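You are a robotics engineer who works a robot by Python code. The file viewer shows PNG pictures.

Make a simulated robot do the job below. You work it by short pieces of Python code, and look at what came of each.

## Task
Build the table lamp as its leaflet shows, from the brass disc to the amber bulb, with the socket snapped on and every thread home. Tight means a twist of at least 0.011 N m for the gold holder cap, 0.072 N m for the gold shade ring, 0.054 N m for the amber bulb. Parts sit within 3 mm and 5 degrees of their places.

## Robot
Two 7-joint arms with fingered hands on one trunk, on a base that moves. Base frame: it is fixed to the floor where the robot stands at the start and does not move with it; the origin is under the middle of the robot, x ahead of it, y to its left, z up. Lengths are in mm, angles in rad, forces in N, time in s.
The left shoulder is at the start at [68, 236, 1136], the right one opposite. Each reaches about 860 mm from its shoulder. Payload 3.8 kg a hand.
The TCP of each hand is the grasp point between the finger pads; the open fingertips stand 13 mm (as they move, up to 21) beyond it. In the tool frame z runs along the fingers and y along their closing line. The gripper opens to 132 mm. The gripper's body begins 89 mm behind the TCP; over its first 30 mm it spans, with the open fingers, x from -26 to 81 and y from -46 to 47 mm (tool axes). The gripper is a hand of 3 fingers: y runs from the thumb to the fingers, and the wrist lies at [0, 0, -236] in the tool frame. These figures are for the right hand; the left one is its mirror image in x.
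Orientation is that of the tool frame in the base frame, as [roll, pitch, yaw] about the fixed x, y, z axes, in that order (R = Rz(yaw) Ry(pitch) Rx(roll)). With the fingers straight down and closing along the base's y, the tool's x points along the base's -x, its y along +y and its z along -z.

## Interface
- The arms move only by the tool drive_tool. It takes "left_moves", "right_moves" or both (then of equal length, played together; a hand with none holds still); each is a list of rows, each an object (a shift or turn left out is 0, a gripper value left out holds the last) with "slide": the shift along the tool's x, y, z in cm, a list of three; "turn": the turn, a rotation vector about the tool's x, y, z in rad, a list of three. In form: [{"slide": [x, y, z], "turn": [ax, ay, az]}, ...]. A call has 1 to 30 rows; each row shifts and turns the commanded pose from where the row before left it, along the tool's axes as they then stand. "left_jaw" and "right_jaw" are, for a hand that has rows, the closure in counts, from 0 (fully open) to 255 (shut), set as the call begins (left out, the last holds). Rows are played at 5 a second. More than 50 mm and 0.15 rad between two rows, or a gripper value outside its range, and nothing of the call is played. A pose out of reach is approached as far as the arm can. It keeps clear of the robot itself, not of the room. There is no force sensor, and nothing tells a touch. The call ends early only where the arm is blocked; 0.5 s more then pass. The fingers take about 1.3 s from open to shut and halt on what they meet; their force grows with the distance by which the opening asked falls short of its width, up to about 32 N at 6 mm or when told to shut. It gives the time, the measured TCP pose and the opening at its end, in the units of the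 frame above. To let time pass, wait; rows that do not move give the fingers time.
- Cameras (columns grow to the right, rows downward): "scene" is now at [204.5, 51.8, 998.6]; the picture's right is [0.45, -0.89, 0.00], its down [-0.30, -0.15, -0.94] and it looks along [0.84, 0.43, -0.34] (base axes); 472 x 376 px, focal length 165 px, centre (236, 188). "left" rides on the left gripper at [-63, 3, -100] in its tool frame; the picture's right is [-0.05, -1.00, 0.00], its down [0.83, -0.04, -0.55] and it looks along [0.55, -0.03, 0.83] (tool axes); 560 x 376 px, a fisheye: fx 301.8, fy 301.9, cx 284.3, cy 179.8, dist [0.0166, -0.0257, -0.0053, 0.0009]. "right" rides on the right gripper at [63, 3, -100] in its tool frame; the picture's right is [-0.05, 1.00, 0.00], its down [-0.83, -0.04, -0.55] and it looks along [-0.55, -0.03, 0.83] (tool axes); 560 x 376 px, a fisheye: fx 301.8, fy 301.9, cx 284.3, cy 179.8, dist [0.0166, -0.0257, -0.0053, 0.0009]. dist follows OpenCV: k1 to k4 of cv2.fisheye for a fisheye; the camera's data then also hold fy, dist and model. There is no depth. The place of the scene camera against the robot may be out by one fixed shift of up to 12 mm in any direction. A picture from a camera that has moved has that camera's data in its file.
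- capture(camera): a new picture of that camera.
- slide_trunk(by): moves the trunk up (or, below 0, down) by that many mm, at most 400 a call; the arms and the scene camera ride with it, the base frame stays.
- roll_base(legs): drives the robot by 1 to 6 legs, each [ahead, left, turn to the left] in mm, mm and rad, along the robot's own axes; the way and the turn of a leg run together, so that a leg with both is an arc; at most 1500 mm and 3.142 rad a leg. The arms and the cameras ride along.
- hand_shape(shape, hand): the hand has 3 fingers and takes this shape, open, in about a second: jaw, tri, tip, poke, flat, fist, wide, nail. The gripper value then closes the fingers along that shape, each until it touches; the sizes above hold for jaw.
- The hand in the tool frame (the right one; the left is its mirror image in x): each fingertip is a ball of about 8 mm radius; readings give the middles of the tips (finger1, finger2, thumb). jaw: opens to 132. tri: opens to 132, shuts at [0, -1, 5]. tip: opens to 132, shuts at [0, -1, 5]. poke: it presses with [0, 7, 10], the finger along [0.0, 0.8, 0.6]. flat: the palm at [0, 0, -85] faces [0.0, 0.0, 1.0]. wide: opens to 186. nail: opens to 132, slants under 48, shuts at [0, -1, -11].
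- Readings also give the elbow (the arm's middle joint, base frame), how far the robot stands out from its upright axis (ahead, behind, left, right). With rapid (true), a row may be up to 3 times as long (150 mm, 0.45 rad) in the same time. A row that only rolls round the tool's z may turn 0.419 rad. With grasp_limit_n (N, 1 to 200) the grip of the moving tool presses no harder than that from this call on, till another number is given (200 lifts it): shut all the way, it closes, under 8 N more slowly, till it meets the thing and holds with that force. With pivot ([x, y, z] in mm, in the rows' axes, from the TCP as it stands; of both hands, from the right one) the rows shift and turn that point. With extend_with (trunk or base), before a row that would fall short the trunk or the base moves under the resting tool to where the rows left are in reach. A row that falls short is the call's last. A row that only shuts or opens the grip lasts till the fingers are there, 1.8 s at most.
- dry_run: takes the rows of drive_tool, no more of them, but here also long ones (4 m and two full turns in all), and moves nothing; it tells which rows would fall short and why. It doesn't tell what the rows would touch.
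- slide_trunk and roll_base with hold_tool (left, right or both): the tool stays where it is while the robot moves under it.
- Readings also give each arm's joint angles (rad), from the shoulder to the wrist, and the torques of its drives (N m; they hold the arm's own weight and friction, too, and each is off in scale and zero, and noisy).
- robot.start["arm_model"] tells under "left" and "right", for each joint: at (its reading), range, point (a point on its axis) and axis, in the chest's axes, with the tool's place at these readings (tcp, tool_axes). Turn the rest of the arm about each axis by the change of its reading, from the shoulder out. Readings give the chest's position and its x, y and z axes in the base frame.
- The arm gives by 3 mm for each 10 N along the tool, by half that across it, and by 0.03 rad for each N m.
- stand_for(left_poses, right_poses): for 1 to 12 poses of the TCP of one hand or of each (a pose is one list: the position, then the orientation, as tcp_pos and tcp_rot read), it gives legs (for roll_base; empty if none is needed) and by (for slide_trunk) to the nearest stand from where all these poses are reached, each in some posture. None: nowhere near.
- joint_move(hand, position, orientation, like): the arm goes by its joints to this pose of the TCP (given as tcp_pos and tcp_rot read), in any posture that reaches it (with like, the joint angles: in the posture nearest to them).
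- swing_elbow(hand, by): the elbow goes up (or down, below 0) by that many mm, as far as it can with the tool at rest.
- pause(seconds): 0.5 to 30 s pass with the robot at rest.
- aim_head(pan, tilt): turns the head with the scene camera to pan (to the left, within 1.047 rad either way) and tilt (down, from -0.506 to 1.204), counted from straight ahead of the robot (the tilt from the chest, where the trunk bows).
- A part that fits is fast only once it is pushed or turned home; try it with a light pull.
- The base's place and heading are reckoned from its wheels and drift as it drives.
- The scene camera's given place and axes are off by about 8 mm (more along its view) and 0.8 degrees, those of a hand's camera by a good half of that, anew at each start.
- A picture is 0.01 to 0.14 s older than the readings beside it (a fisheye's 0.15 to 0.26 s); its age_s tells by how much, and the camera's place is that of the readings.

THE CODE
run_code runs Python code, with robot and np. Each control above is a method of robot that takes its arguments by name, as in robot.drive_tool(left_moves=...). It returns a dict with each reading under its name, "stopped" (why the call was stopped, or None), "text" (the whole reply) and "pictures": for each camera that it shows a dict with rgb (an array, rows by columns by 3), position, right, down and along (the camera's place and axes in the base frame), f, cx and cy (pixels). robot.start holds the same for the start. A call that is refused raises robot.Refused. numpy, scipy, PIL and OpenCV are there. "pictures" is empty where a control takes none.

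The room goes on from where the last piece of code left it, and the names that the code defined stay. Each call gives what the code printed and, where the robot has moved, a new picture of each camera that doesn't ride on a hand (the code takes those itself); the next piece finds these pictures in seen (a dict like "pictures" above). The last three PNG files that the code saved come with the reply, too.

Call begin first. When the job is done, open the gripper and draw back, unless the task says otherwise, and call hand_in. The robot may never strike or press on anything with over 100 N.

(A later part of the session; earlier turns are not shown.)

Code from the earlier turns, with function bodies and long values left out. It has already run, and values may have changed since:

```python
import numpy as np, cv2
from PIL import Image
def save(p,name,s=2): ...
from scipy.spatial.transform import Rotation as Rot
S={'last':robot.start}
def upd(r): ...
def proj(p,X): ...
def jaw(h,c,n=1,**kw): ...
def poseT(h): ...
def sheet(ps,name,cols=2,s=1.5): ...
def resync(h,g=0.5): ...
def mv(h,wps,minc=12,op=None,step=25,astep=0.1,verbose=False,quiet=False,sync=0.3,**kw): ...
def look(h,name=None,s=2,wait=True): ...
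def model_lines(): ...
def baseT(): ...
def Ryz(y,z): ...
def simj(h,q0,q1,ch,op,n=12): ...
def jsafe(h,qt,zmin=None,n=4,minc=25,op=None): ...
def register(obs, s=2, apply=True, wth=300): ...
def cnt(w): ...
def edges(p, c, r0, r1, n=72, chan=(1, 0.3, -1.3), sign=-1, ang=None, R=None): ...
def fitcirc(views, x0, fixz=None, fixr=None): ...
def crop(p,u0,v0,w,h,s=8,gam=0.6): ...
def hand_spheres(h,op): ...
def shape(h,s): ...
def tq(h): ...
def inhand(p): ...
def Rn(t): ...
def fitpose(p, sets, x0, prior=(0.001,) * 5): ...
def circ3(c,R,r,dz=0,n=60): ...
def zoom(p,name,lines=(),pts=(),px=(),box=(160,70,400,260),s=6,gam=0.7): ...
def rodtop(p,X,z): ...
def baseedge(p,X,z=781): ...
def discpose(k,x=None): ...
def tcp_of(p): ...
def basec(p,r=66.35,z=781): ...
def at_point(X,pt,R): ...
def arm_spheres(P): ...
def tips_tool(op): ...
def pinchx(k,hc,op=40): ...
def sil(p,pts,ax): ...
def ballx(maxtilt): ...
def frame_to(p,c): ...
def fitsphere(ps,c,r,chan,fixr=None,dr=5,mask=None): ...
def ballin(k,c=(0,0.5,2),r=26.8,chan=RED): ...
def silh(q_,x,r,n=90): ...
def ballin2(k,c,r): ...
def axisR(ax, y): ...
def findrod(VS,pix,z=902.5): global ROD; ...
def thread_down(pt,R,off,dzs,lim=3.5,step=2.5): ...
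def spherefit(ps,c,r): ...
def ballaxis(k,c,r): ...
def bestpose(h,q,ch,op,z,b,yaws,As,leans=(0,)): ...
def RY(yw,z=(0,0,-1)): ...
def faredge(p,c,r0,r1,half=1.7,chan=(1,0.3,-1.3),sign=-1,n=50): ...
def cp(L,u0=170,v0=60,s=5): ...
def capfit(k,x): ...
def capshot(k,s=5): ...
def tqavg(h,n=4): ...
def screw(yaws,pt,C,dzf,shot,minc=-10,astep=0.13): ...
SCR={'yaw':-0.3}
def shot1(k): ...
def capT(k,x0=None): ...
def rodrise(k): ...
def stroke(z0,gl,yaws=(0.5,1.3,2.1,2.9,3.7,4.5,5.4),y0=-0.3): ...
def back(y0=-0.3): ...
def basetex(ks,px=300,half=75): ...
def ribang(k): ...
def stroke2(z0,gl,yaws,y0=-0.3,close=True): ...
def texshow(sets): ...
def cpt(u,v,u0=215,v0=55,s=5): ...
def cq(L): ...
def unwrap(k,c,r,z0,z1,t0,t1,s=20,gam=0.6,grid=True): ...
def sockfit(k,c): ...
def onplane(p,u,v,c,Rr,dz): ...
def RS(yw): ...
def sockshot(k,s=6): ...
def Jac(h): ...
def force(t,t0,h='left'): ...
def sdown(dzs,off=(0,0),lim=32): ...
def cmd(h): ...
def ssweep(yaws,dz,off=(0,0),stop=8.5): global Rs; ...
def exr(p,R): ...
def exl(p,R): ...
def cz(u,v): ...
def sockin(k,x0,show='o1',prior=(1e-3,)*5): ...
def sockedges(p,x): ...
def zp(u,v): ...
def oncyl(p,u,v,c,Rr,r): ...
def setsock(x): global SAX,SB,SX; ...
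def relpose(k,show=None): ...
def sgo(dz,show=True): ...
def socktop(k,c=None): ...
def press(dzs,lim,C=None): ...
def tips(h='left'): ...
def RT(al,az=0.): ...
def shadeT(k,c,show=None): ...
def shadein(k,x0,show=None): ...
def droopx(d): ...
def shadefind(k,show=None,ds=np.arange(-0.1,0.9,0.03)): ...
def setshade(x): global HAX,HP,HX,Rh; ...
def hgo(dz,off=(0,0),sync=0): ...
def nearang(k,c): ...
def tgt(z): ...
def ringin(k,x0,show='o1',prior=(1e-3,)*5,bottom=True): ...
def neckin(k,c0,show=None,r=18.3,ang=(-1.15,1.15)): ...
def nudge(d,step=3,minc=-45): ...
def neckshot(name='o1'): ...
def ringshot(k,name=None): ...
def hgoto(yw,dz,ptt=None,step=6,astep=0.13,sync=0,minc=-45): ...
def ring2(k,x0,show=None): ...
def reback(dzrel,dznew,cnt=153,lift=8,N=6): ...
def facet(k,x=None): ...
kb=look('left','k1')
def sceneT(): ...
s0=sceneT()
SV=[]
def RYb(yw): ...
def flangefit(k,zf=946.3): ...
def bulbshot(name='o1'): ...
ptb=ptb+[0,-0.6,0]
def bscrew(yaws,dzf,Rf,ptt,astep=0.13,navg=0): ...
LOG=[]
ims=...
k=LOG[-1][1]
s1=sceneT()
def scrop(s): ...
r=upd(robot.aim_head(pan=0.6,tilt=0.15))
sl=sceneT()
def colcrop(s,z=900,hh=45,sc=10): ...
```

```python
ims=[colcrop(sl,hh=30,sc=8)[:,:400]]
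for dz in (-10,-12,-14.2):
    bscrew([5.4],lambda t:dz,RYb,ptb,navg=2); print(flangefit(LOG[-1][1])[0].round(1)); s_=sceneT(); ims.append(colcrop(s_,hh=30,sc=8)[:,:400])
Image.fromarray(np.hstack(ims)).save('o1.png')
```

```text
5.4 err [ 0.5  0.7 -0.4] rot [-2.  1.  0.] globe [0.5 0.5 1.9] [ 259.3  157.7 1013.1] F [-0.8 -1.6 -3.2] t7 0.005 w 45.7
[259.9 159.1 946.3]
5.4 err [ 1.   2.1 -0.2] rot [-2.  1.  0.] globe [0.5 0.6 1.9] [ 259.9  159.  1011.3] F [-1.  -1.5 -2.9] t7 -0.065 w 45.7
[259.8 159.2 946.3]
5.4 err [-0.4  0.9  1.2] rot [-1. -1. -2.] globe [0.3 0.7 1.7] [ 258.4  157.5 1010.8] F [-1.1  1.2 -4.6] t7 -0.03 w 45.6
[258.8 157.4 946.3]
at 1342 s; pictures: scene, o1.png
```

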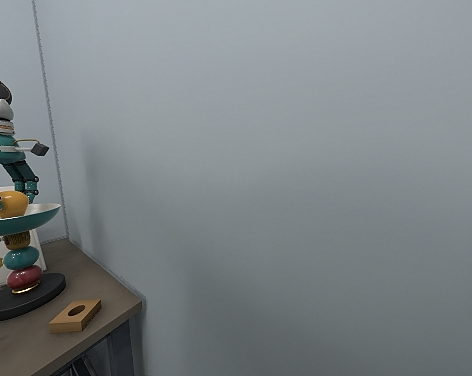

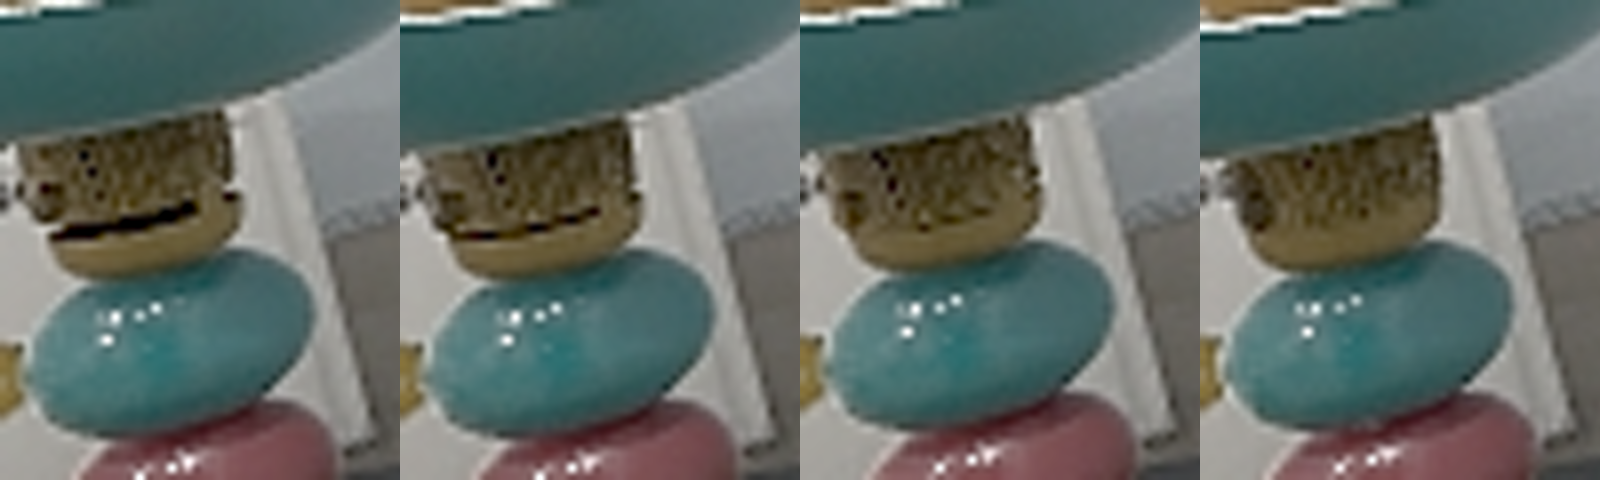

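```python
ims=[]
for dz in (-16,-12.5,-11,-9.5,-14):
    bscrew([5.4],lambda t:dz,RYb,ptb,navg=3); print(flangefit(LOG[-1][1])[0].round(1),tq('left')); s_=sceneT(); ims.append(colcrop(s_,hh=30,sc=8)[:,:360])
Image.fromarray(np.hstack(ims)).save('o1.png')
```

```text
5.4 err [-0.8  0.9  2.7] rot [-1. -3. -3.] globe [0.4 0.9 1.4] [ 258.3  157.5 1010.7] F [-1.6  1.2 -6.5] t7 -0.033 w 45.5
[258.8 157.4 946.3] [ 1.53  9.42  3.64 -2.68 -0.18  0.75  0.01]
5.4 err [-0.6  1.1 -0.2] rot [-2. -1. -2.] globe [0.1 1.  1.9] [ 258.4  157.4 1010.9] F [-1.2  1.8 -3. ] t7 0.003 w 45.5
[258.9 157.3 946.3] [ 1.68 10.92  4.26 -3.12 -0.31  0.81  0.  ]
5.4 err [-0.6  0.2 -1.9] rot [-0. -0. -2.] globe [0.5 0.9 3.2] [ 258.6  156.9 1009.3] F [-1.9  1.4 -0.1] t7 -0.02 w 45.3
[258.9 156.9 946.3] [ 2.73 11.6   5.25 -3.16 -0.11  0.71  0.  ]
5.4 err [-0.8  0.4 -2.9] rot [ 2.  3. -2.] globe [0.3 1.2 2.8] [ 258.4  156.7 1010.2] F [-2.   1.2  1.5] t7 -0.027 w 45.3
[258.4 157.5 946.3] [ 2.82 12.07  5.63 -3.95 -0.08  0.67 -0.04]
5.4 err [-0.4 -0.   0.7] rot [ 2. -0. -2.] globe [0.3 1.  1.9] [ 258.7  156.5 1010.3] F [-0.7 -0.7 -4.3] t7 -0.053 w 45.3
[259.5 157.2 946.3] [ 2.08  9.61  4.94 -3.23 -0.06  0.2  -0.02]
at 1354 s; pictures: scene, o1.png
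```

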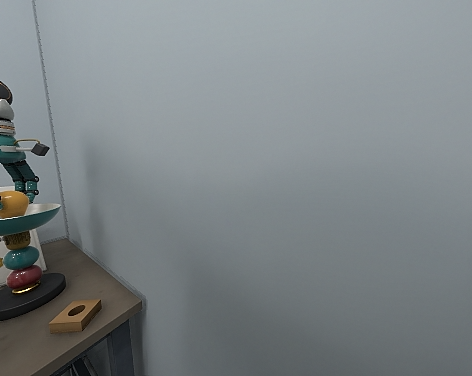

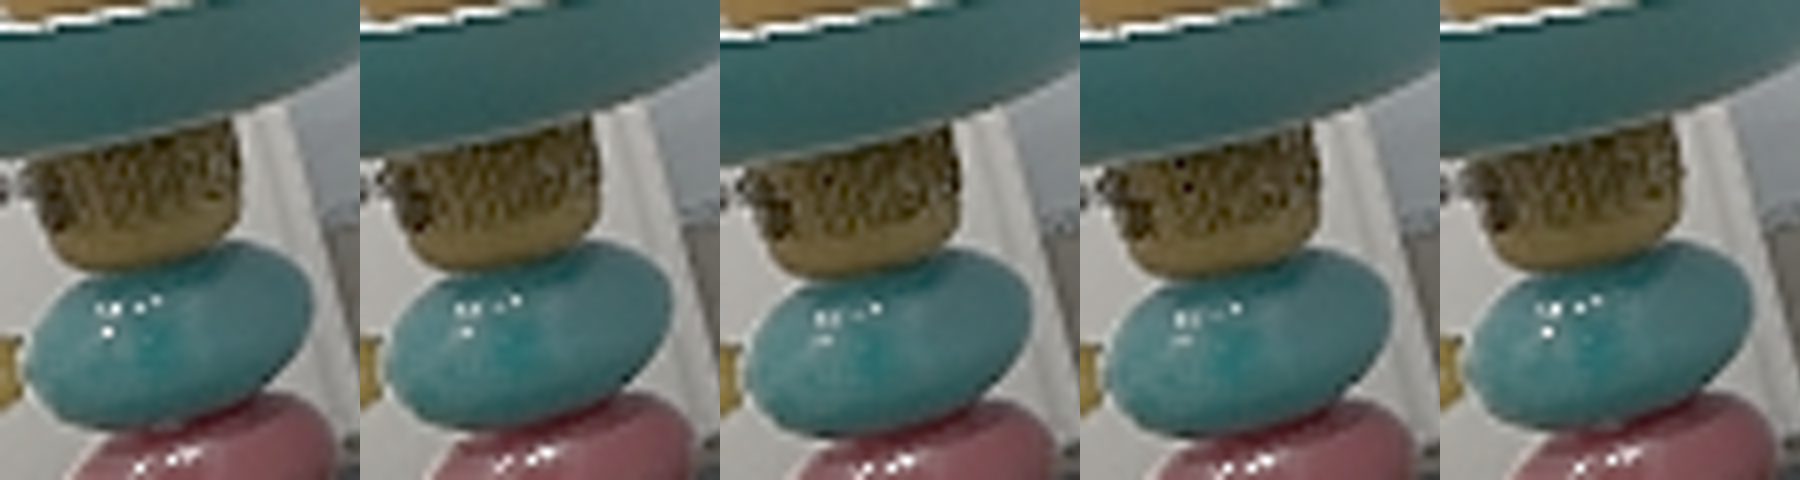

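```python
jaw('left',255,1,grasp_limit_n=10)
for dz in (-16,-18,-14):
    bscrew([5.4],lambda t:dz,RYb,ptb,navg=2)
s_=sceneT(); ims=[colcrop(s_,hh=30,sc=8)[:,:400]]
bscrew([5.4],lambda t:-13,RYb,ptb,navg=2)
jaw('left',128,2,grasp_limit_n=6); print(S['last']['left_grip_width'])
resync('left',0.6)
ptg=np.array([0.4,1.0,3.0]); C=np.array([259.2,157.0,955.3])
bscrew([5.4,2.5,-0.3],lambda t:55.3,RY,ptg)
resync('left',0.6)
TQ0=tqavg('left',4)[0]
s_=sceneT(); ims.append(colcrop(s_,hh=30,sc=8)[:,:400]); Image.fromarray(np.hstack(ims)).save('o1.png'); save(LOG[-1][1],'k1.png',2)
```

```text
5.4 err [0.4 0.7 2.9] rot [-0. -2.  0.] globe [0.3 1.1 1.4] [ 259.6  157.1 1010.9] F [-0.6 -1.5 -8.1] t7 -0.08 w 44.8
5.4 err [0.4 0.6 4.6] rot [-1. -1. -2.] globe [0.3 1.1 1.1] [ 259.6  157.  1010.9] F [-0.4 -1.6 -9.9] t7 -0.045 w 44.8
5.4 err [0.4 0.6 1.1] rot [-0. -2. -2.] globe [0.3 1.2 1.5] [ 259.6  156.9 1011. ] F [-0.8 -1.7 -6.8] t7 -0.07 w 44.8
5.4 err [0.5 0.4 0.3] rot [-0. -0.  0.] globe [0.4 1.1 1.8] [ 259.7  156.9 1010.9] F [-0.5 -1.8 -3.4] t7 -0.05 w 44.9
64.6
5.4 err [ 0.3  1.  -1.5] rot [ 1. -5. -0.] globe [-1.1  1.8  2.9] [ 259.2  156.3 1009.2] F [-0.4 -1.8 -4.8] t7 -0.05 w 64.6
2.5 err [ 0.2  1.6 -1.5] rot [-2.  1. -7.] globe [1.9 0.1 3. ] [ 258.7  157.  1009.1] F [-0.4 -0.5 -1.7] t7 -0.08 w 64.6
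-0.3 err [ 0.1 -0.3 -1.4] rot [ 4. -1. -3.] globe [0.2 1.9 2.3] [ 259.4  155.8 1009.9] F [-0.1 -0.   1.2] t7 -0.06 w 64.6
at 1378 s; pictures: scene, o1.png, k1.png
```

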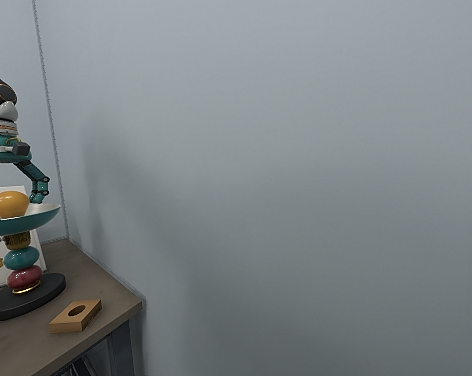

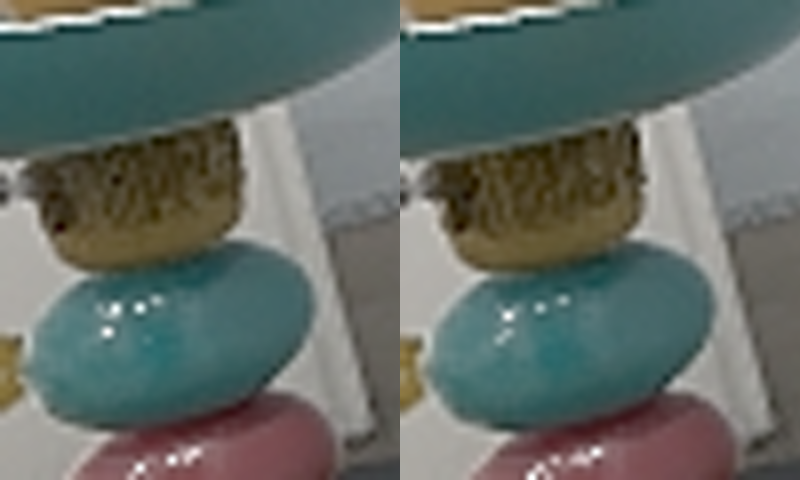

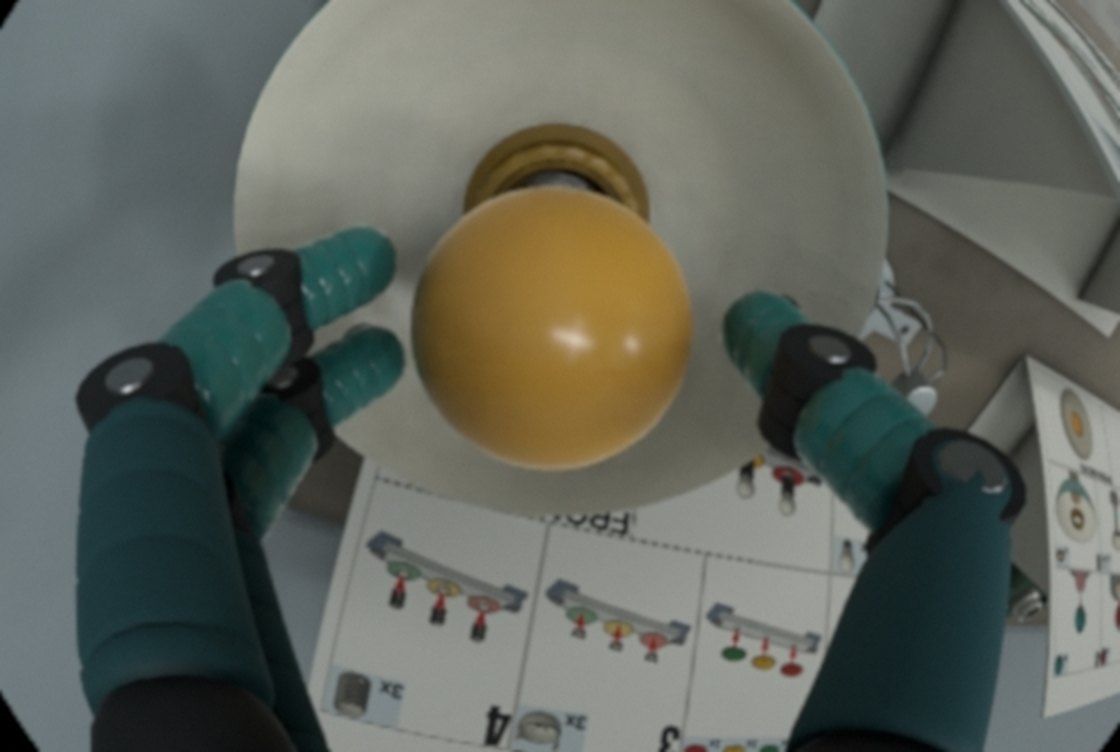

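```python
C=np.array([259.3,156.6,955.3]); ptg=np.array([0.4,1.1,2.5])
jaw('left',255,2,grasp_limit_n=3.5); print(S['last']['left_grip_width'])
LOG=[]
ims=bscrew([-0.2,0.6,1.4,2.2,3.0,3.8,4.6,5.4],lambda t:53.0-(t+0.3)/(2*np.pi)*3.4,RY,ptg,navg=2)
s_=sceneT(); Image.fromarray(colcrop(s_,z=930,hh=45,sc=8)).save('o2.png')
sheet(ims,'o1',4,2)
```

```text
47.0
-0.2 err [-0.  -0.2  2. ] rot [ 3. -3. -3.] globe [0.4 1.5 1.8] [ 259.3  156.  1010.9] F [-0.5 -0.2 -2.2] t7 -0.04 w 46.5
0.6 err [-0.1  1.2  1.7] rot [-4. -8. -7.] globe [1.  1.8 2.5] [ 259.3  156.9 1009.5] F [-2.4  1.9 -2. ] t7 -0.05 w 46.5
1.4 err [0.4 1.  1.5] rot [-4. -3. -6.] globe [0.6 1.5 1.5] [ 259.3  157.4 1009.9] F [-1.5  0.5 -3.9] t7 -0.075 w 46.5
2.2 err [-0.2  1.6  1.5] rot [ 2.  1. -9.] globe [0.7 0.6 1.7] [ 259.3  157.6 1009.2] F [-1.5  2.3 -2.9] t7 -0.015 w 47.2
3.0 err [ 0.6  0.7 -1.7] rot [-6.  1. -6.] globe [0.4 0.9 0.7] [ 259.9  157.1 1006.6] F [ 0.1  0.4 -2.4] t7 -0.04 w 47.0
3.8 err [-0.2  1.3  0.3] rot [-6.  3. -4.] globe [0.1 1.  0.1] [ 259.2  157.6 1008.8] F [-0.2 -0.4 -4.1] t7 -0.02 w 46.6
4.6 err [ 0.2  1.4 -1.1] rot [-1. -1. -7.] globe [-0.4  0.9 -0.4] [ 259.4  157.2 1007.4] F [ 1.   0.6 -5.4] t7 -0.03 w 46.6
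5.4 err [-1.8  0.7 -1.2] rot [ 1. -3. -5.] globe [-0.2  1.9 -0.5] [ 257.7  156.3 1007. ] F [-0.6 -1.9 -5.8] t7 -0.025 w 46.5
at 1404 s; pictures: scene, o2.png, o1.png
```

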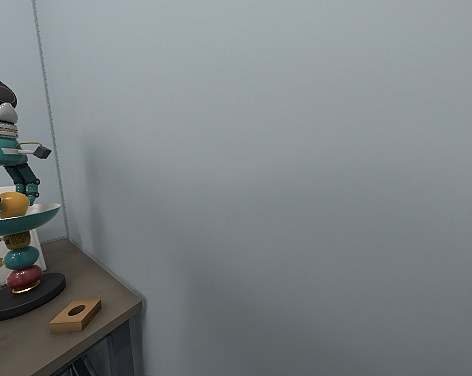

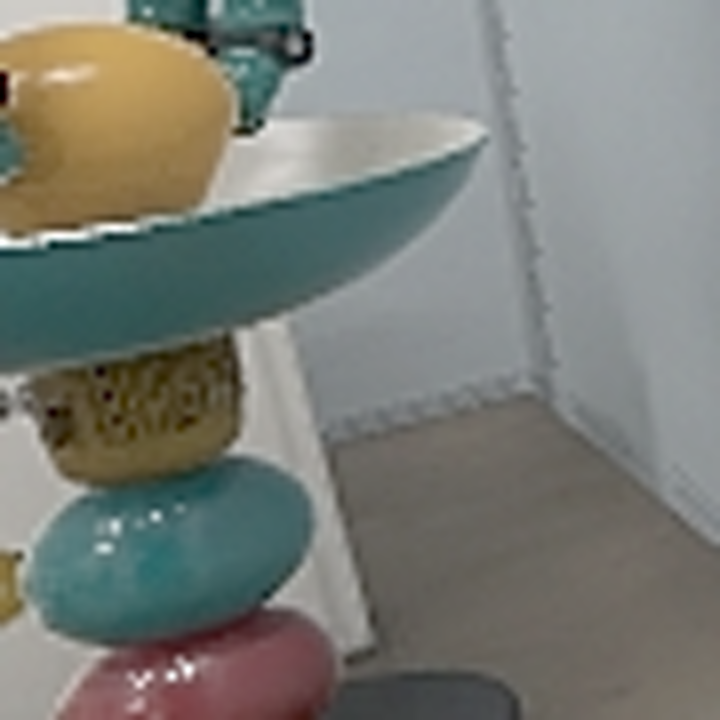

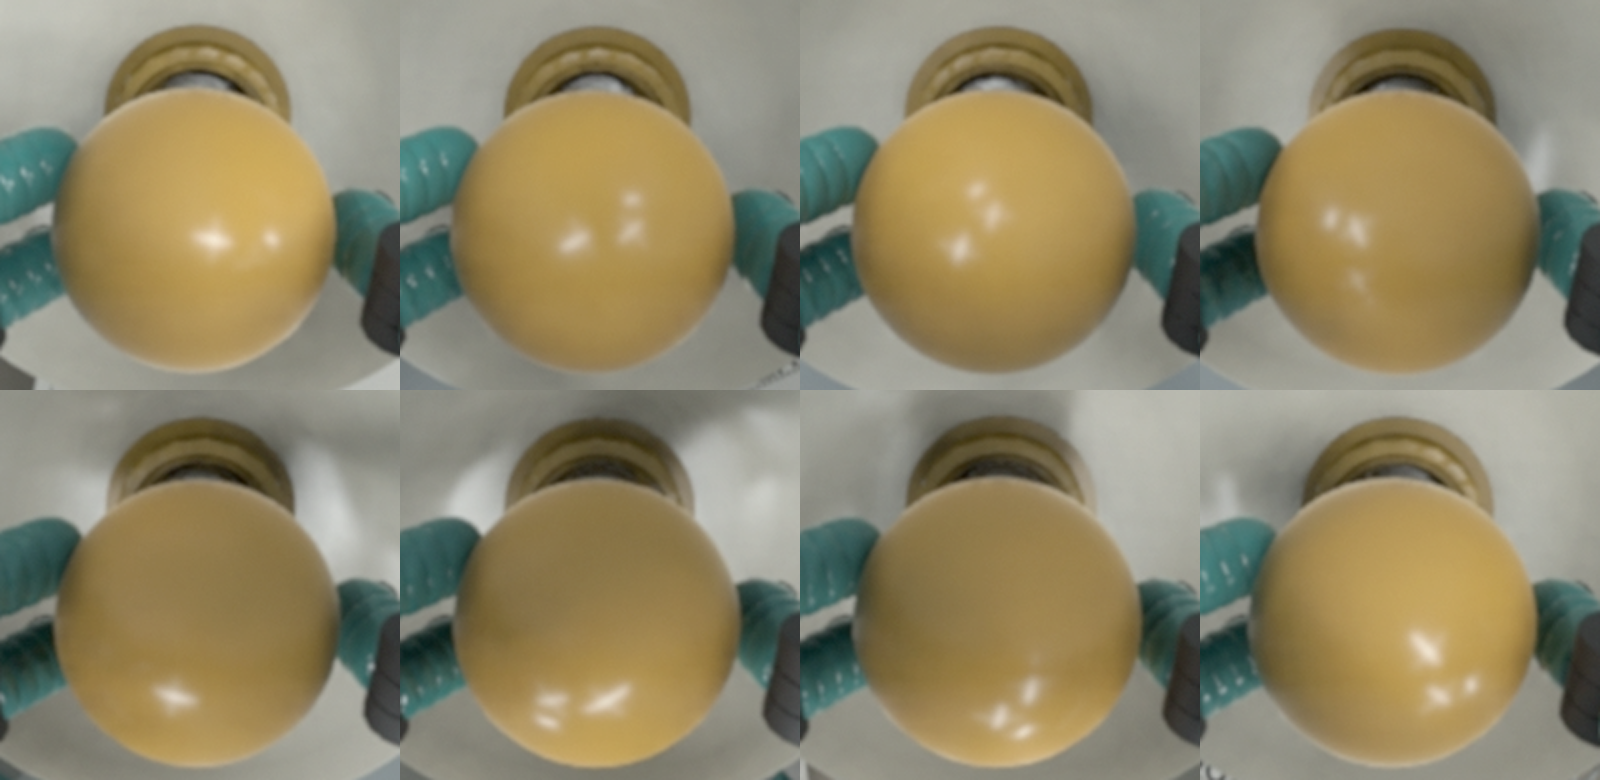

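```python
def bback(zg,N=3.5):
    global TQ0
    jaw('left',128,2,grasp_limit_n=N); resync('left',0.6)
    bscrew([SCR['yaw']],lambda t:zg-955.3+1,RY,ptg); resync('left',0.5)
    bscrew([2.5,-0.3],lambda t:zg-955.3+0.5,RY,ptg); resync('left',0.6)
    TQ0=tqavg('left',3)[0]
    jaw('left',255,2,grasp_limit_n=N); print('shut',S['last']['left_grip_width'])
bback(1007.0)
LOG=[]
ims=[]
for yw in [-0.2,0.4,1.0,1.6,2.2,2.8,3.4,4.0,4.7,5.4]:
    ims+=bscrew([yw],lambda t:51.0-(t+0.3)/(2*np.pi)*3.4,RY,ptg,navg=2)
    if tq('left')[6]<-0.13 and tqavg('left',3)[0][6]<-0.11: print('torque up'); break
s_=sceneT(); Image.fromarray(colcrop(s_,z=930,hh=45,sc=8)).save('o2.png')
sheet(ims,'o1',5,1.7)
```

```text
5.4 err [1.8 0.1 0. ] rot [ 1. -3. -4.] globe [0.1 0.6 3.4] [ 260.5  156.8 1007.1] F [-0.2 -1.9 -5.3] t7 -0.06 w 64.4
2.5 err [ 1.1  2.8 -1.2] rot [-3.  4.  0.] globe [2.6 0.6 2.8] [ 258.9  157.6 1006. ] F [-0.4 -0.7 -2.5] t7 -0.13 w 64.5
-0.3 err [ 1.5  0.1 -1.3] rot [ 0.  1. -6.] globe [-0.7  1.7  2.6] [ 259.9  155.8 1006.1] F [-0.4 -0.4  0.4] t7 -0.14 w 64.5
shut 46.7
-0.2 err [ 0.2  0.9 -0.1] rot [-1. -1.  6.] globe [-0.1  1.8  1.9] [ 259.1  156.7 1006.7] F [-2.1  1.1 -0.7] t7 -0.085 w 46.7
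0.4 err [-0.6  1.  -0.3] rot [-1. -2. -1.] globe [1.  1.4 1.9] [ 259.1  157.  1006.2] F [-2.3  0.1 -2.1] t7 0.0 w 46.6
1.0 err [-1.3  0.3  0. ] rot [3. 1. 3.] globe [0.6 1.5 2.3] [ 257.8  156.5 1005.8] F [-0.4 -0.3  1.3] t7 -0.035 w 46.6
1.6 err [-0.8  0.4  0.5] rot [-0. -3. -2.] globe [0.6 1.5 1.7] [ 258.1  156.8 1006.6] F [-0.9  0.1 -0.7] t7 -0.045 w 46.6
2.2 err [-0.3  1.  -1. ] rot [-6.  1. -1.] globe [0.6 1.5 1.8] [ 258.5  157.7 1004.6] F [-1.1  0.3 -1.6] t7 -0.06 w 46.6
2.8 err [-2.6  1.5 -1.6] rot [-4.  3.  1.] globe [0.6 1.4 0.9] [ 256.4  158.3 1004.6] F [-1.3  0.9 -3.7] t7 -0.04 w 46.7
3.4 err [-2.   1.8 -1.8] rot [-6.  4. -1.] globe [0.4 1.4 0.5] [ 257.4  158.7 1004.5] F [-0.5 -0.6 -3.4] t7 -0.04 w 46.7
4.0 err [-0.9  1.4 -1.6] rot [-5.  1.  2.] globe [0.4 1.5 0.4] [ 258.7  158.3 1004.5] F [-0.6 -0.5 -4.6] t7 -0.13 w 46.7
4.7 err [0.  2.6 0. ] rot [-0.  6.  1.] globe [-3.   1.4  0.5] [ 259.7  155.8 1005.6] F [-0.1 -1.6 -3.5] t7 -0.145 w 46.8
5.4 err [-1.8  2.  -1.1] rot [-5. -1.  3.] globe [-6.   0.8 -0.8] [ 253.2  153.9 1005.4] F [-1.3 -2.2 -5.6] t7 -0.13 w 44.9
torque up
at 1452 s; pictures: scene, o2.png, o1.png
```

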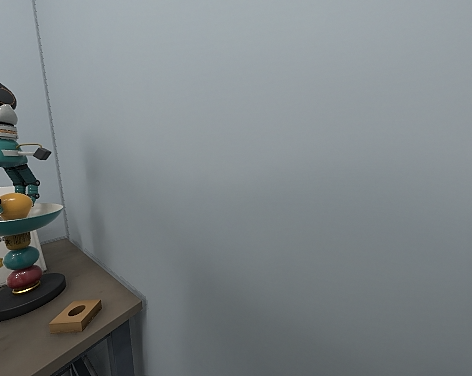

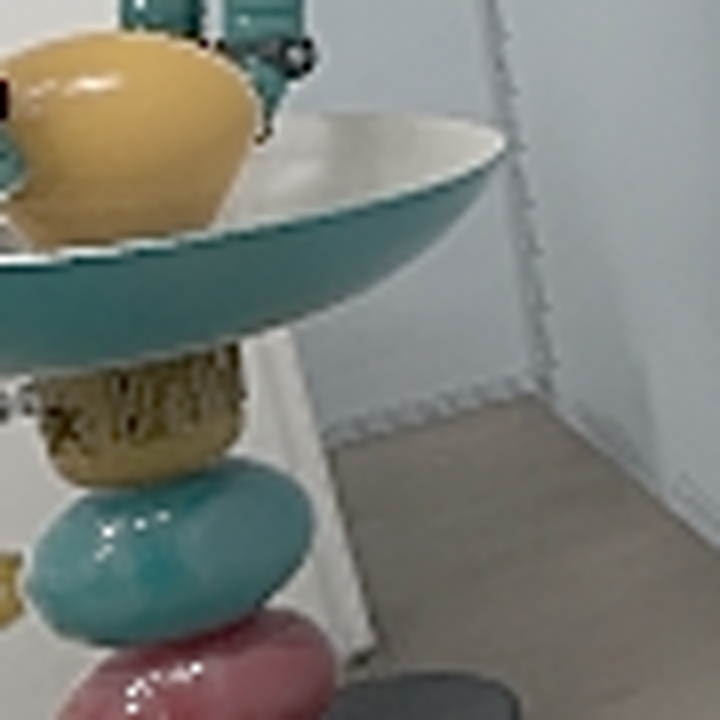

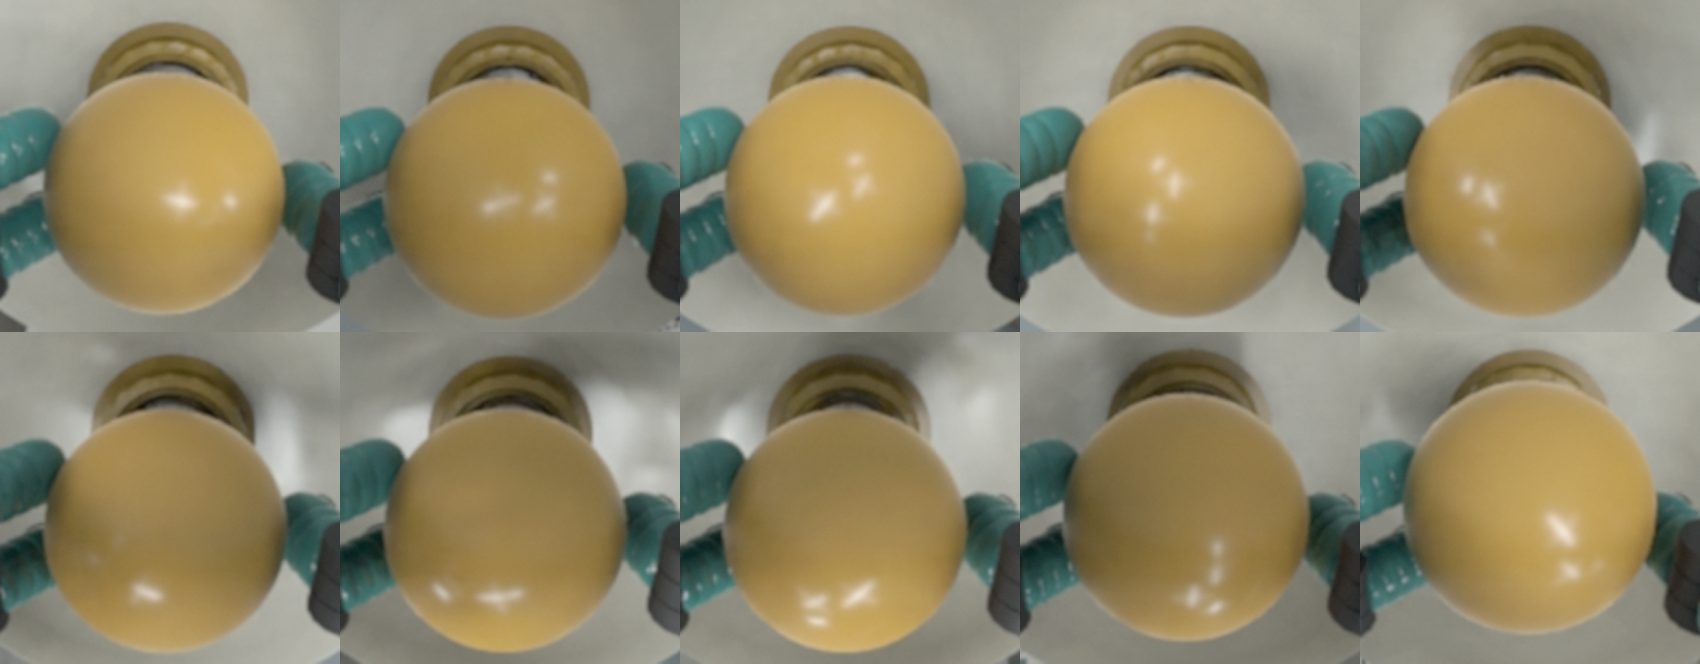

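```python
k=look('left'); g,_=ballin2(k,[-6,0.8,-0.8],27.45); print(g.round(2),flangefit(k)[0].round(1))
xg=g.copy()
ims=[colcrop(sceneT(),z=930,hh=45,sc=6)]
resync('left',0.5)
C=np.array([259.2,156.9,955.3])
bscrew([5.4],lambda t:49.0,RY,g,navg=2); print(flangefit(LOG[-1][1])[0].round(1))
ims.append(colcrop(sceneT(),z=930,hh=45,sc=6))
bscrew([5.4],lambda t:46.5,RY,g,navg=2); print(flangefit(LOG[-1][1])[0].round(1))
ims.append(colcrop(sceneT(),z=930,hh=45,sc=6))
Image.fromarray(np.hstack(ims)).save('o1.png'); save(LOG[-1][1],'k1.png',2)
```

```text
[-6.34  0.67 -1.1 ] [257.3 156.6 946.3]
5.4 err [ 2.2  0.2 -0.3] rot [-4. -2.  2.] globe [-6.5  0.4 -1.7] [ 261.1  157.1 1004.7] F [ 0.1 -1.4 -4.7] t7 -0.05 w 44.8
[260.9 158.4 946.3]
5.4 err [ 1.1  0.9 -1. ] rot [-4. -2. -0.] globe [-6.7  0.3 -4.5] [ 259.8  157.8 1004.2] F [ 0.1 -1.5 -5.9] t7 -0.06 w 44.6
[260.2 157.5 946.3]
at 1456 s; pictures: scene, o1.png, k1.png
```

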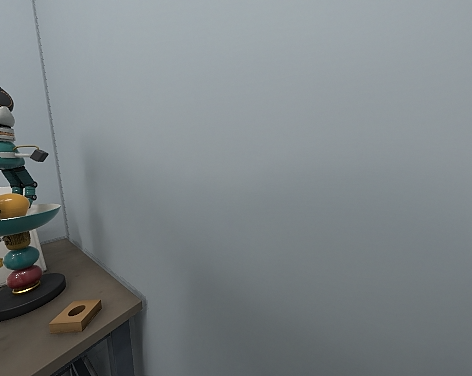

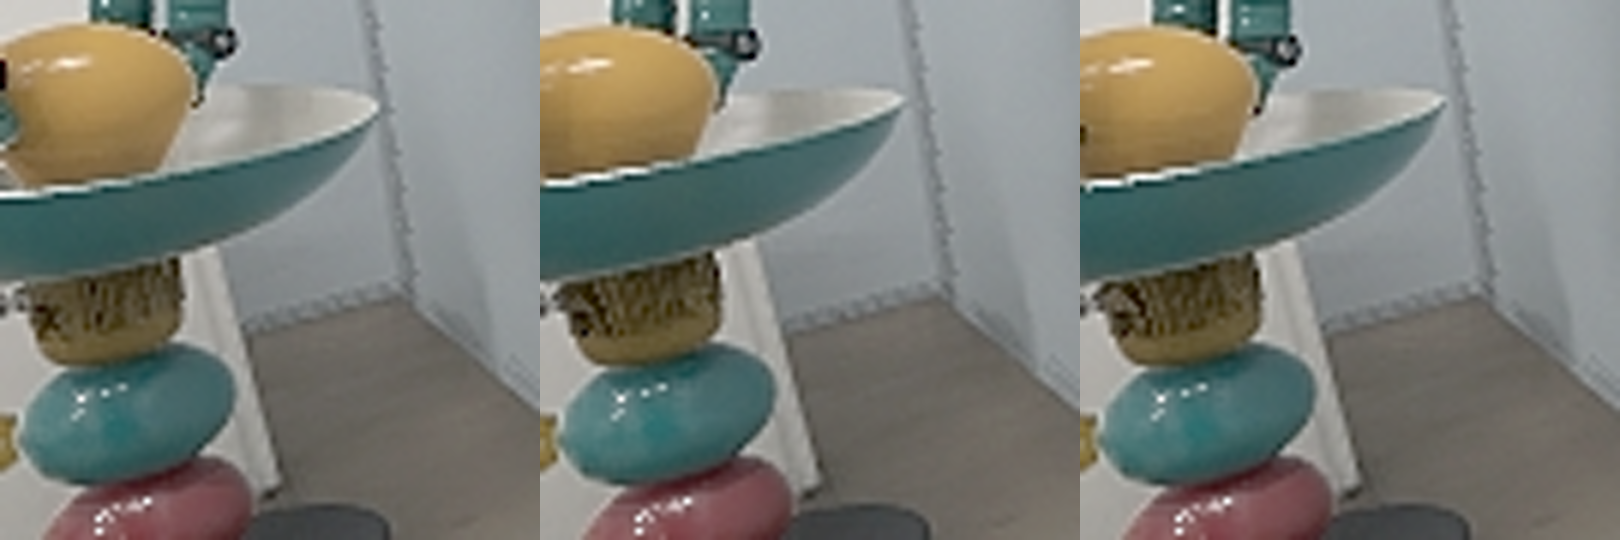

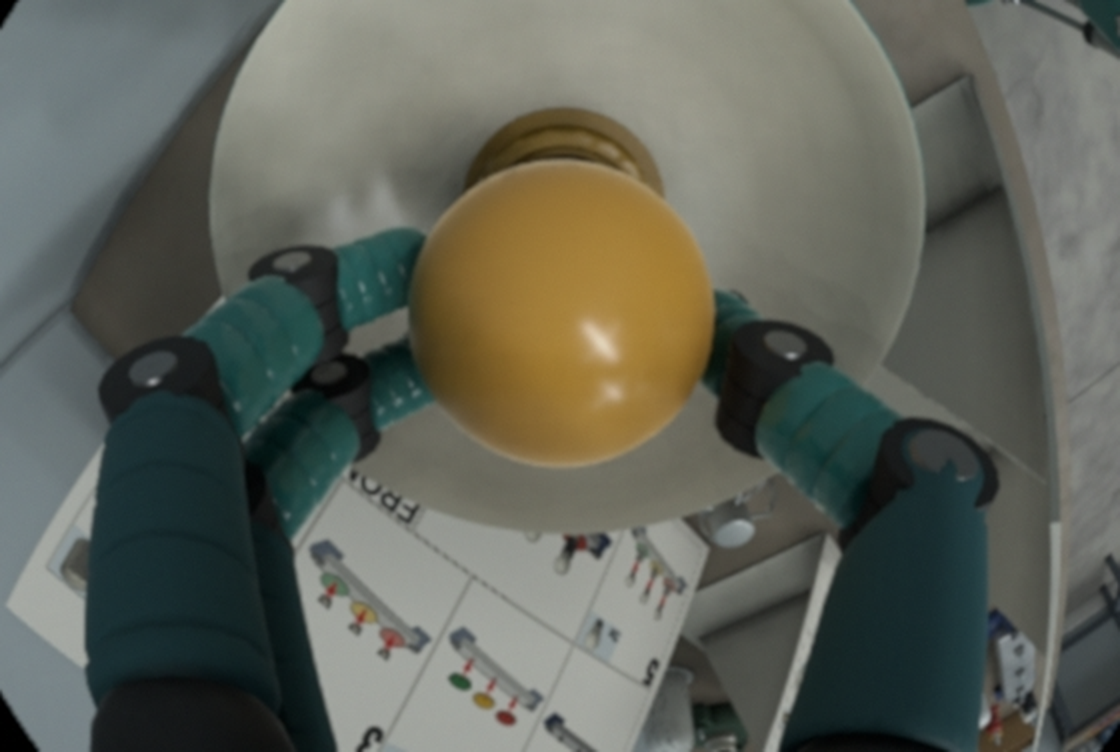

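```python
jaw('left',120,2,grasp_limit_n=3.5); resync('left',0.6)
xg=np.array([0.4,1.1,2.5]); ptg=xg.copy()
mv('left',[(at_point([259.2,156.9,1004.5],ptg,RY(5.4)),RY(5.4))],step=3,minc=-10,sync=0.5)
LOG=[]
bscrew([5.4,4.0,2.5,1.0],lambda t:49.2,RY,ptg); resync('left',0.6)
for yw,kk in LOG: print(flangefit(kk)[0].round(1))
def rimfit(k,c=(259.2,157.5,988)):
    x=np.r_[c,0,0.]
    for it in range(4):
        e=edges(k,x[:3],75,85,n=150,chan=(1,1,1),sign=-1); x,res=fitpose(k,[(e,80,0)],x)
    return x.round(3),res
for yw,kk in LOG: print(rimfit(kk))
print('before',rimfit(kb))
Image.fromarray(colcrop(sceneT(),z=930,hh=45,sc=8)).save('o1.png'); save(LOG[-1][1],'k1.png',2)
```

```text
left at [ 259.4  158.2 1006.2] err [ 1.3  0.9 -0.8] [ 4.  4. -0.] w 69.2 q [ 1.06  2.15 -1.48  1.38 -1.01  1.27 -2.83] dq 0.0 {'tip-shadel': 3, 'fin-shadel': 12} 
5.4 err [-1.6 -0.6 -0.7] rot [-5. -1. -1.] globe [1.9 2.1 2.2] [ 259.2  156.8 1004.1] F [-0.7 -1.6 -2.9] t7 -0.03 w 69.2
4.0 err [-0.7  0.   1.2] rot [-0. -1.  1.] globe [-0.2  2.9  2.8] [ 260.2  157.6 1005.4] F [-0.  -1.5 -4.1] t7 -0.07 w 69.2
2.5 err [-0.8 -0.6  0.1] rot [-3. -1. -3.] globe [-0.4  0.5  3.1] [ 259.4  156.2 1004. ] F [-0.4 -0.8 -2. ] t7 -0.07 w 69.2
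1.0 err [-1.2 -0.2  0. ] rot [-0.  0. -4.] globe [ 1.3 -0.8  4.2] [ 260.1  156.9 1002.8] F [-0.1 -0.1 -1.3] t7 0.0 w 69.2
[259.7 157.5 946.3]
[259.3 157.8 946.3]
[259.5 157.1 946.3]
[259.5 156.4 946.3]
(array([259.313, 159.109, 988.174,   0.003,  -0.019]), np.float64(0.99))
(array([261.864, 159.923, 989.474,  -0.03 ,   0.022]), np.float64(0.31))
(array([258.963, 157.933, 987.789,   0.003,  -0.004]), np.float64(0.11))
(array([259.687, 157.591, 987.892,   0.002,   0.005]), np.float64(0.29))
before (array([258.668, 157.699, 987.924,   0.014,  -0.005]), np.float64(0.13))
at 1470 s; pictures: scene, o1.png, k1.png
```

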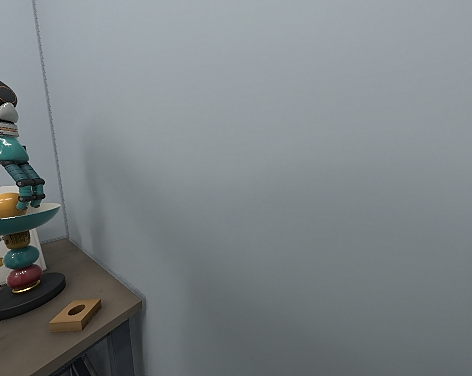

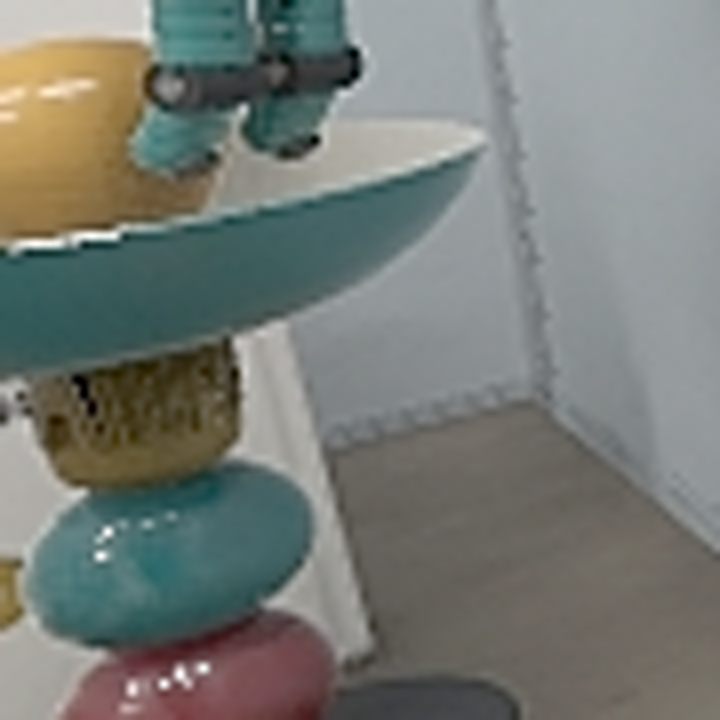

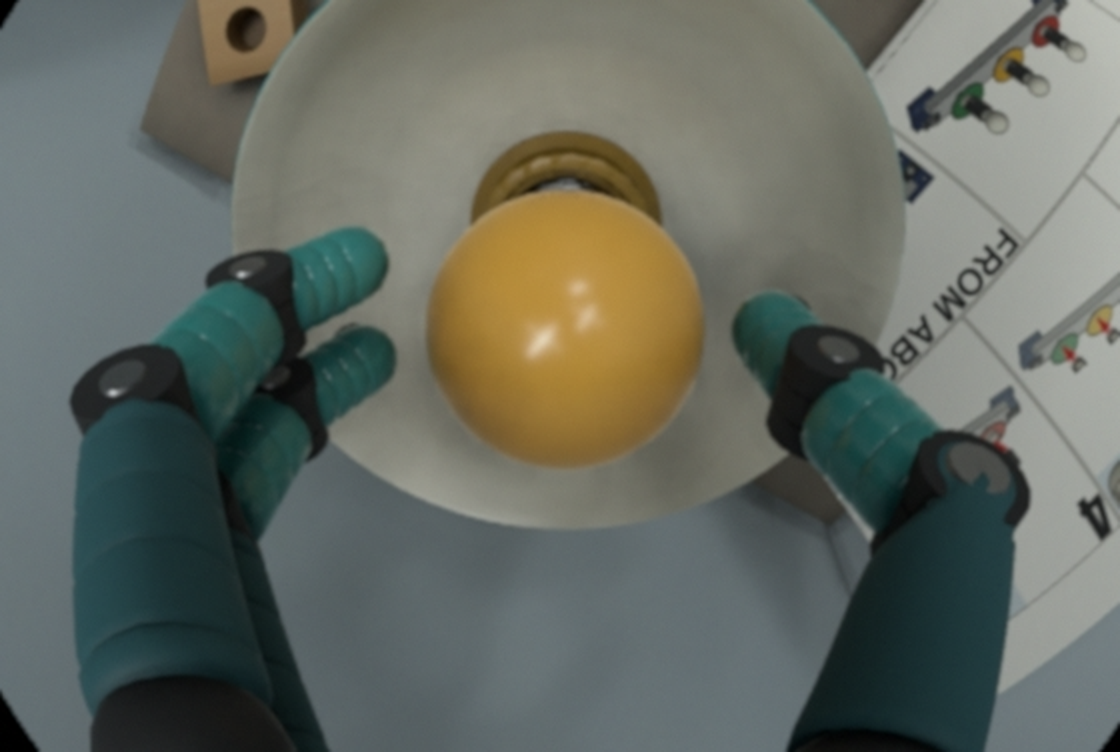

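```python
C=np.array([259.6,156.9,955.3]); ptg=np.array([0.4,1.1,3.0])
bscrew([1.15],lambda t:49.0,RY,ptg)
k=LOG[-1][1]; g,_=ballin2(k,xg,27.45); d=g-ptg; print(d)
if np.abs(d[:2]).max()>0.7:
    nudge([d[0],d[1],0],minc=-10); k=look('left'); g,_=ballin2(k,xg,27.45); print(g)
TQ0,sd=tqavg('left',8); print('baseline',TQ0.round(3))
jaw('left',255,2,grasp_limit_n=6); print('shut',S['last']['left_grip_width'])
def twist(da,dz=0,navg=6):
    p0,R0=cmd('left'); R1=R0@Rot.from_rotvec([0,0,da]).as_matrix(); X=p0+R0@ptg+[0,0,dz]
    mv('left',[(at_point(X,ptg,R1),R1)],step=3,astep=0.05,minc=-10,sync=0,quiet=True); SCR['yaw']+=da
    t=tqavg('left',navg)[0]; k=look('left'); g,_=ballin2(k,xg,27.45); P,Rm=poseT('left')
    print(round(SCR['yaw'],2),'err',(P-cmd('left')[0]).round(1),'rot',(1000*Rot.from_matrix(Rm@R1.T).as_rotvec()).round(),'globe',g.round(1),(P+Rm@g).round(1),'F',force(t,TQ0)[:3].round(1),'t7',(t[6]-TQ0[6]).round(3),'w',S['last']['left_grip_width'])
    return t[6]-TQ0[6],g,k
print(np.abs(RY(1.2)-RY(1.15)@Rot.from_rotvec([0,0,0.05]).as_matrix()).max())
twist(0,-1.5)
for i in range(5):
    t7,g,k=twist(0.04)
    if t7<-0.15: break
```

```text
1.15 err [-1.5 -0.1 -0.4] rot [-0.  1. -5.] globe [1.3 0.2 3.6] [ 259.3  156.4 1003.3] F [ 0.  -0.2 -1.1] t7 0.03 w 69.2
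[ 0.894 -0.902  0.588]
[0.401 1.434 3.828]
baseline [ 2.965 13.632  4.328 -3.464 -0.008  0.023 -0.03 ]
shut 45.9
2.220446049250313e-16
1.15 err [-0.6  1.3  2.4] rot [-0.  1. -5.] globe [0.5 1.5 2.7] [ 259.9  157.5 1005.5] F [ 0.2  0.1 -2.2] t7 -0.028 w 45.9
1.19 err [-1.1  1.1  2.6] rot [ 2. -1.  5.] globe [0.6 1.2 2.8] [ 259.7  157.3 1005.6] F [-1.3 -0.9 -0.7] t7 -0.172 w 45.8
at 1486 s; pictures: scene
```

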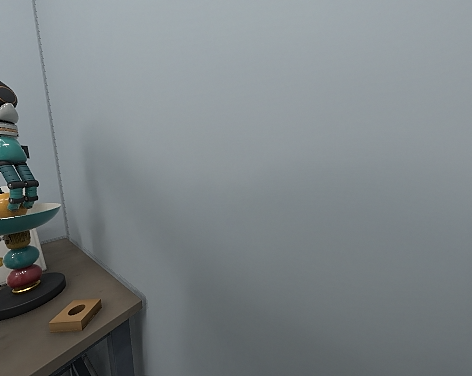

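```python
print((tqavg('left',8)[0]-TQ0).round(3))
jaw('left',130,2,grasp_limit_n=6); resync('left',0.5)
upd(robot.pause(seconds=0.5))
k=look('left'); g,_=ballin2(k,xg,27.45); print('free',g.round(2)); d=g-np.array([0.4,1.1,4.0])
if np.abs(d).max()>0.8:
    nudge(d,minc=-10); k=look('left'); g,_=ballin2(k,xg,27.45); print(g.round(2))
TQ0,sd=tqavg('left',8); print('baseline',TQ0.round(3))
jaw('left',255,2,grasp_limit_n=12); print('shut',S['last']['left_grip_width'])
for dz in (0,-2,-2,-2):
    twist(0,dz,navg=4)
Image.fromarray(colcrop(sceneT(),z=930,hh=45,sc=8)).save('o1.png')
```

```text
[ 0.139 -0.988  0.445  0.746  0.286 -0.014 -0.162]
free [0.43 0.59 2.75]
[0.66 1.63 2.83]
baseline [ 3.132 13.472  4.461 -3.489 -0.003  0.016 -0.041]
shut 45.2
1.19 err [-0.3  1.  -0. ] rot [-0.  1.  3.] globe [0.7 1.6 2.3] [ 259.6  157.3 1004.9] F [ 0.3 -0.1  0.4] t7 -0.039 w 45.5
1.19 err [-0.4  1.1  1.7] rot [-0.  1.  3.] globe [0.8 1.6 2. ] [ 259.4  157.4 1004.9] F [ 0.   0.2 -2.6] t7 -0.019 w 45.5
1.19 err [-0.9  0.4  0.4] rot [-1.  0.  3.] globe [0.8 1.7 1.7] [ 258.9  156.7 1001.9] F [ 1.   0.6 -5.6] t7 -0.026 w 45.4
1.19 err [-0.7  0.2  2. ] rot [ 1. -1.  2.] globe [0.7 1.7 1.3] [ 259.1  156.5 1001.9] F [ 2.  -0.3 -8.1] t7 0.001 w 45.9
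at 1511 s; pictures: scene, o1.png
```

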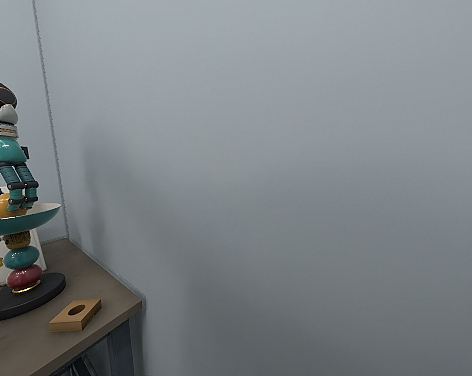

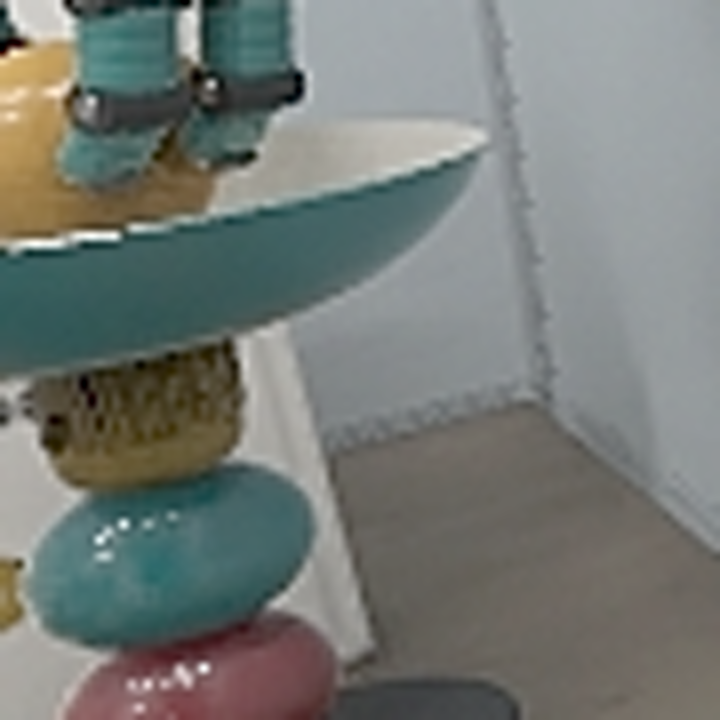

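```python
twist(0,-2,navg=4)
twist(0,4,navg=3); twist(0,3,navg=3)
ims=[colcrop(sceneT(),hh=30,sc=8)[:,:400]]
for i in range(6):
    t7,g,k=twist(0,0.9,navg=4); Fz=force(tqavg('left',3)[0],TQ0)[2]
    if Fz>3.6: break
ims.append(colcrop(sceneT(),hh=30,sc=8)[:,:400]); print('pull',Fz.round(1))
Image.fromarray(np.hstack(ims)).save('o1.png')
```

```text
1.19 err [0.2 2.1 6.1] rot [-1. -3.  2.] globe [0.8 1.5 1. ] [ 260.1  158.5 1004.3] F [  0.8  -0.2 -11.1] t7 -0.049 w 46.0
1.19 err [0.  2.1 2.6] rot [ 1. -2.  2.] globe [0.8 1.4 1.4] [ 260.   158.4 1004.4] F [ 0.4 -0.4 -4.5] t7 -0.042 w 46.0
1.19 err [-0.6  0.1 -0.1] rot [-0. -2.  2.] globe [0.7 1.5 1.8] [ 259.3  156.5 1004.3] F [ 1.4 -1.9 -1.2] t7 0.001 w 46.0
1.19 err [-0.6 -0.  -0.8] rot [1. 1. 2.] globe [0.6 1.5 2. ] [ 259.3  156.4 1004.3] F [ 1.6 -2.3  1.3] t7 -0.014 w 46.0
1.19 err [-0.5 -0.2  0.9] rot [-1.  0.  2.] globe [0.8 1.5 2.1] [ 259.5  156.1 1006.8] F [ 0.3 -0.5  1.4] t7 0.006 w 45.8
1.19 err [-0.4 -0.1  0.2] rot [-1.  0.  2.] globe [0.8 1.5 2.2] [ 259.6  156.2 1006.9] F [ 0.3 -0.3  2.5] t7 -0.016 w 45.8
1.19 err [ 0.5 -1.   1.6] rot [-1.  0.  2.] globe [0.8 1.5 2.1] [ 260.4  155.3 1009.3] F [ 0.5 -0.2  2.6] t7 -0.049 w 45.8
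1.19 err [0.6 0.8 1.7] rot [-1.  0.  0.] globe [0.9 1.7 2.2] [ 260.4  157.  1010.3] F [1.3 0.1 2.8] t7 -0.059 w 45.7
1.19 err [ 0.3 -1.   1.2] rot [-1.  0.  0.] globe [0.9 1.7 2.1] [ 260.1  155.1 1010.7] F [0.9 0.1 2. ] t7 -0.011 w 45.7
pull 1.9
at 1547 s; pictures: scene, o1.png
```

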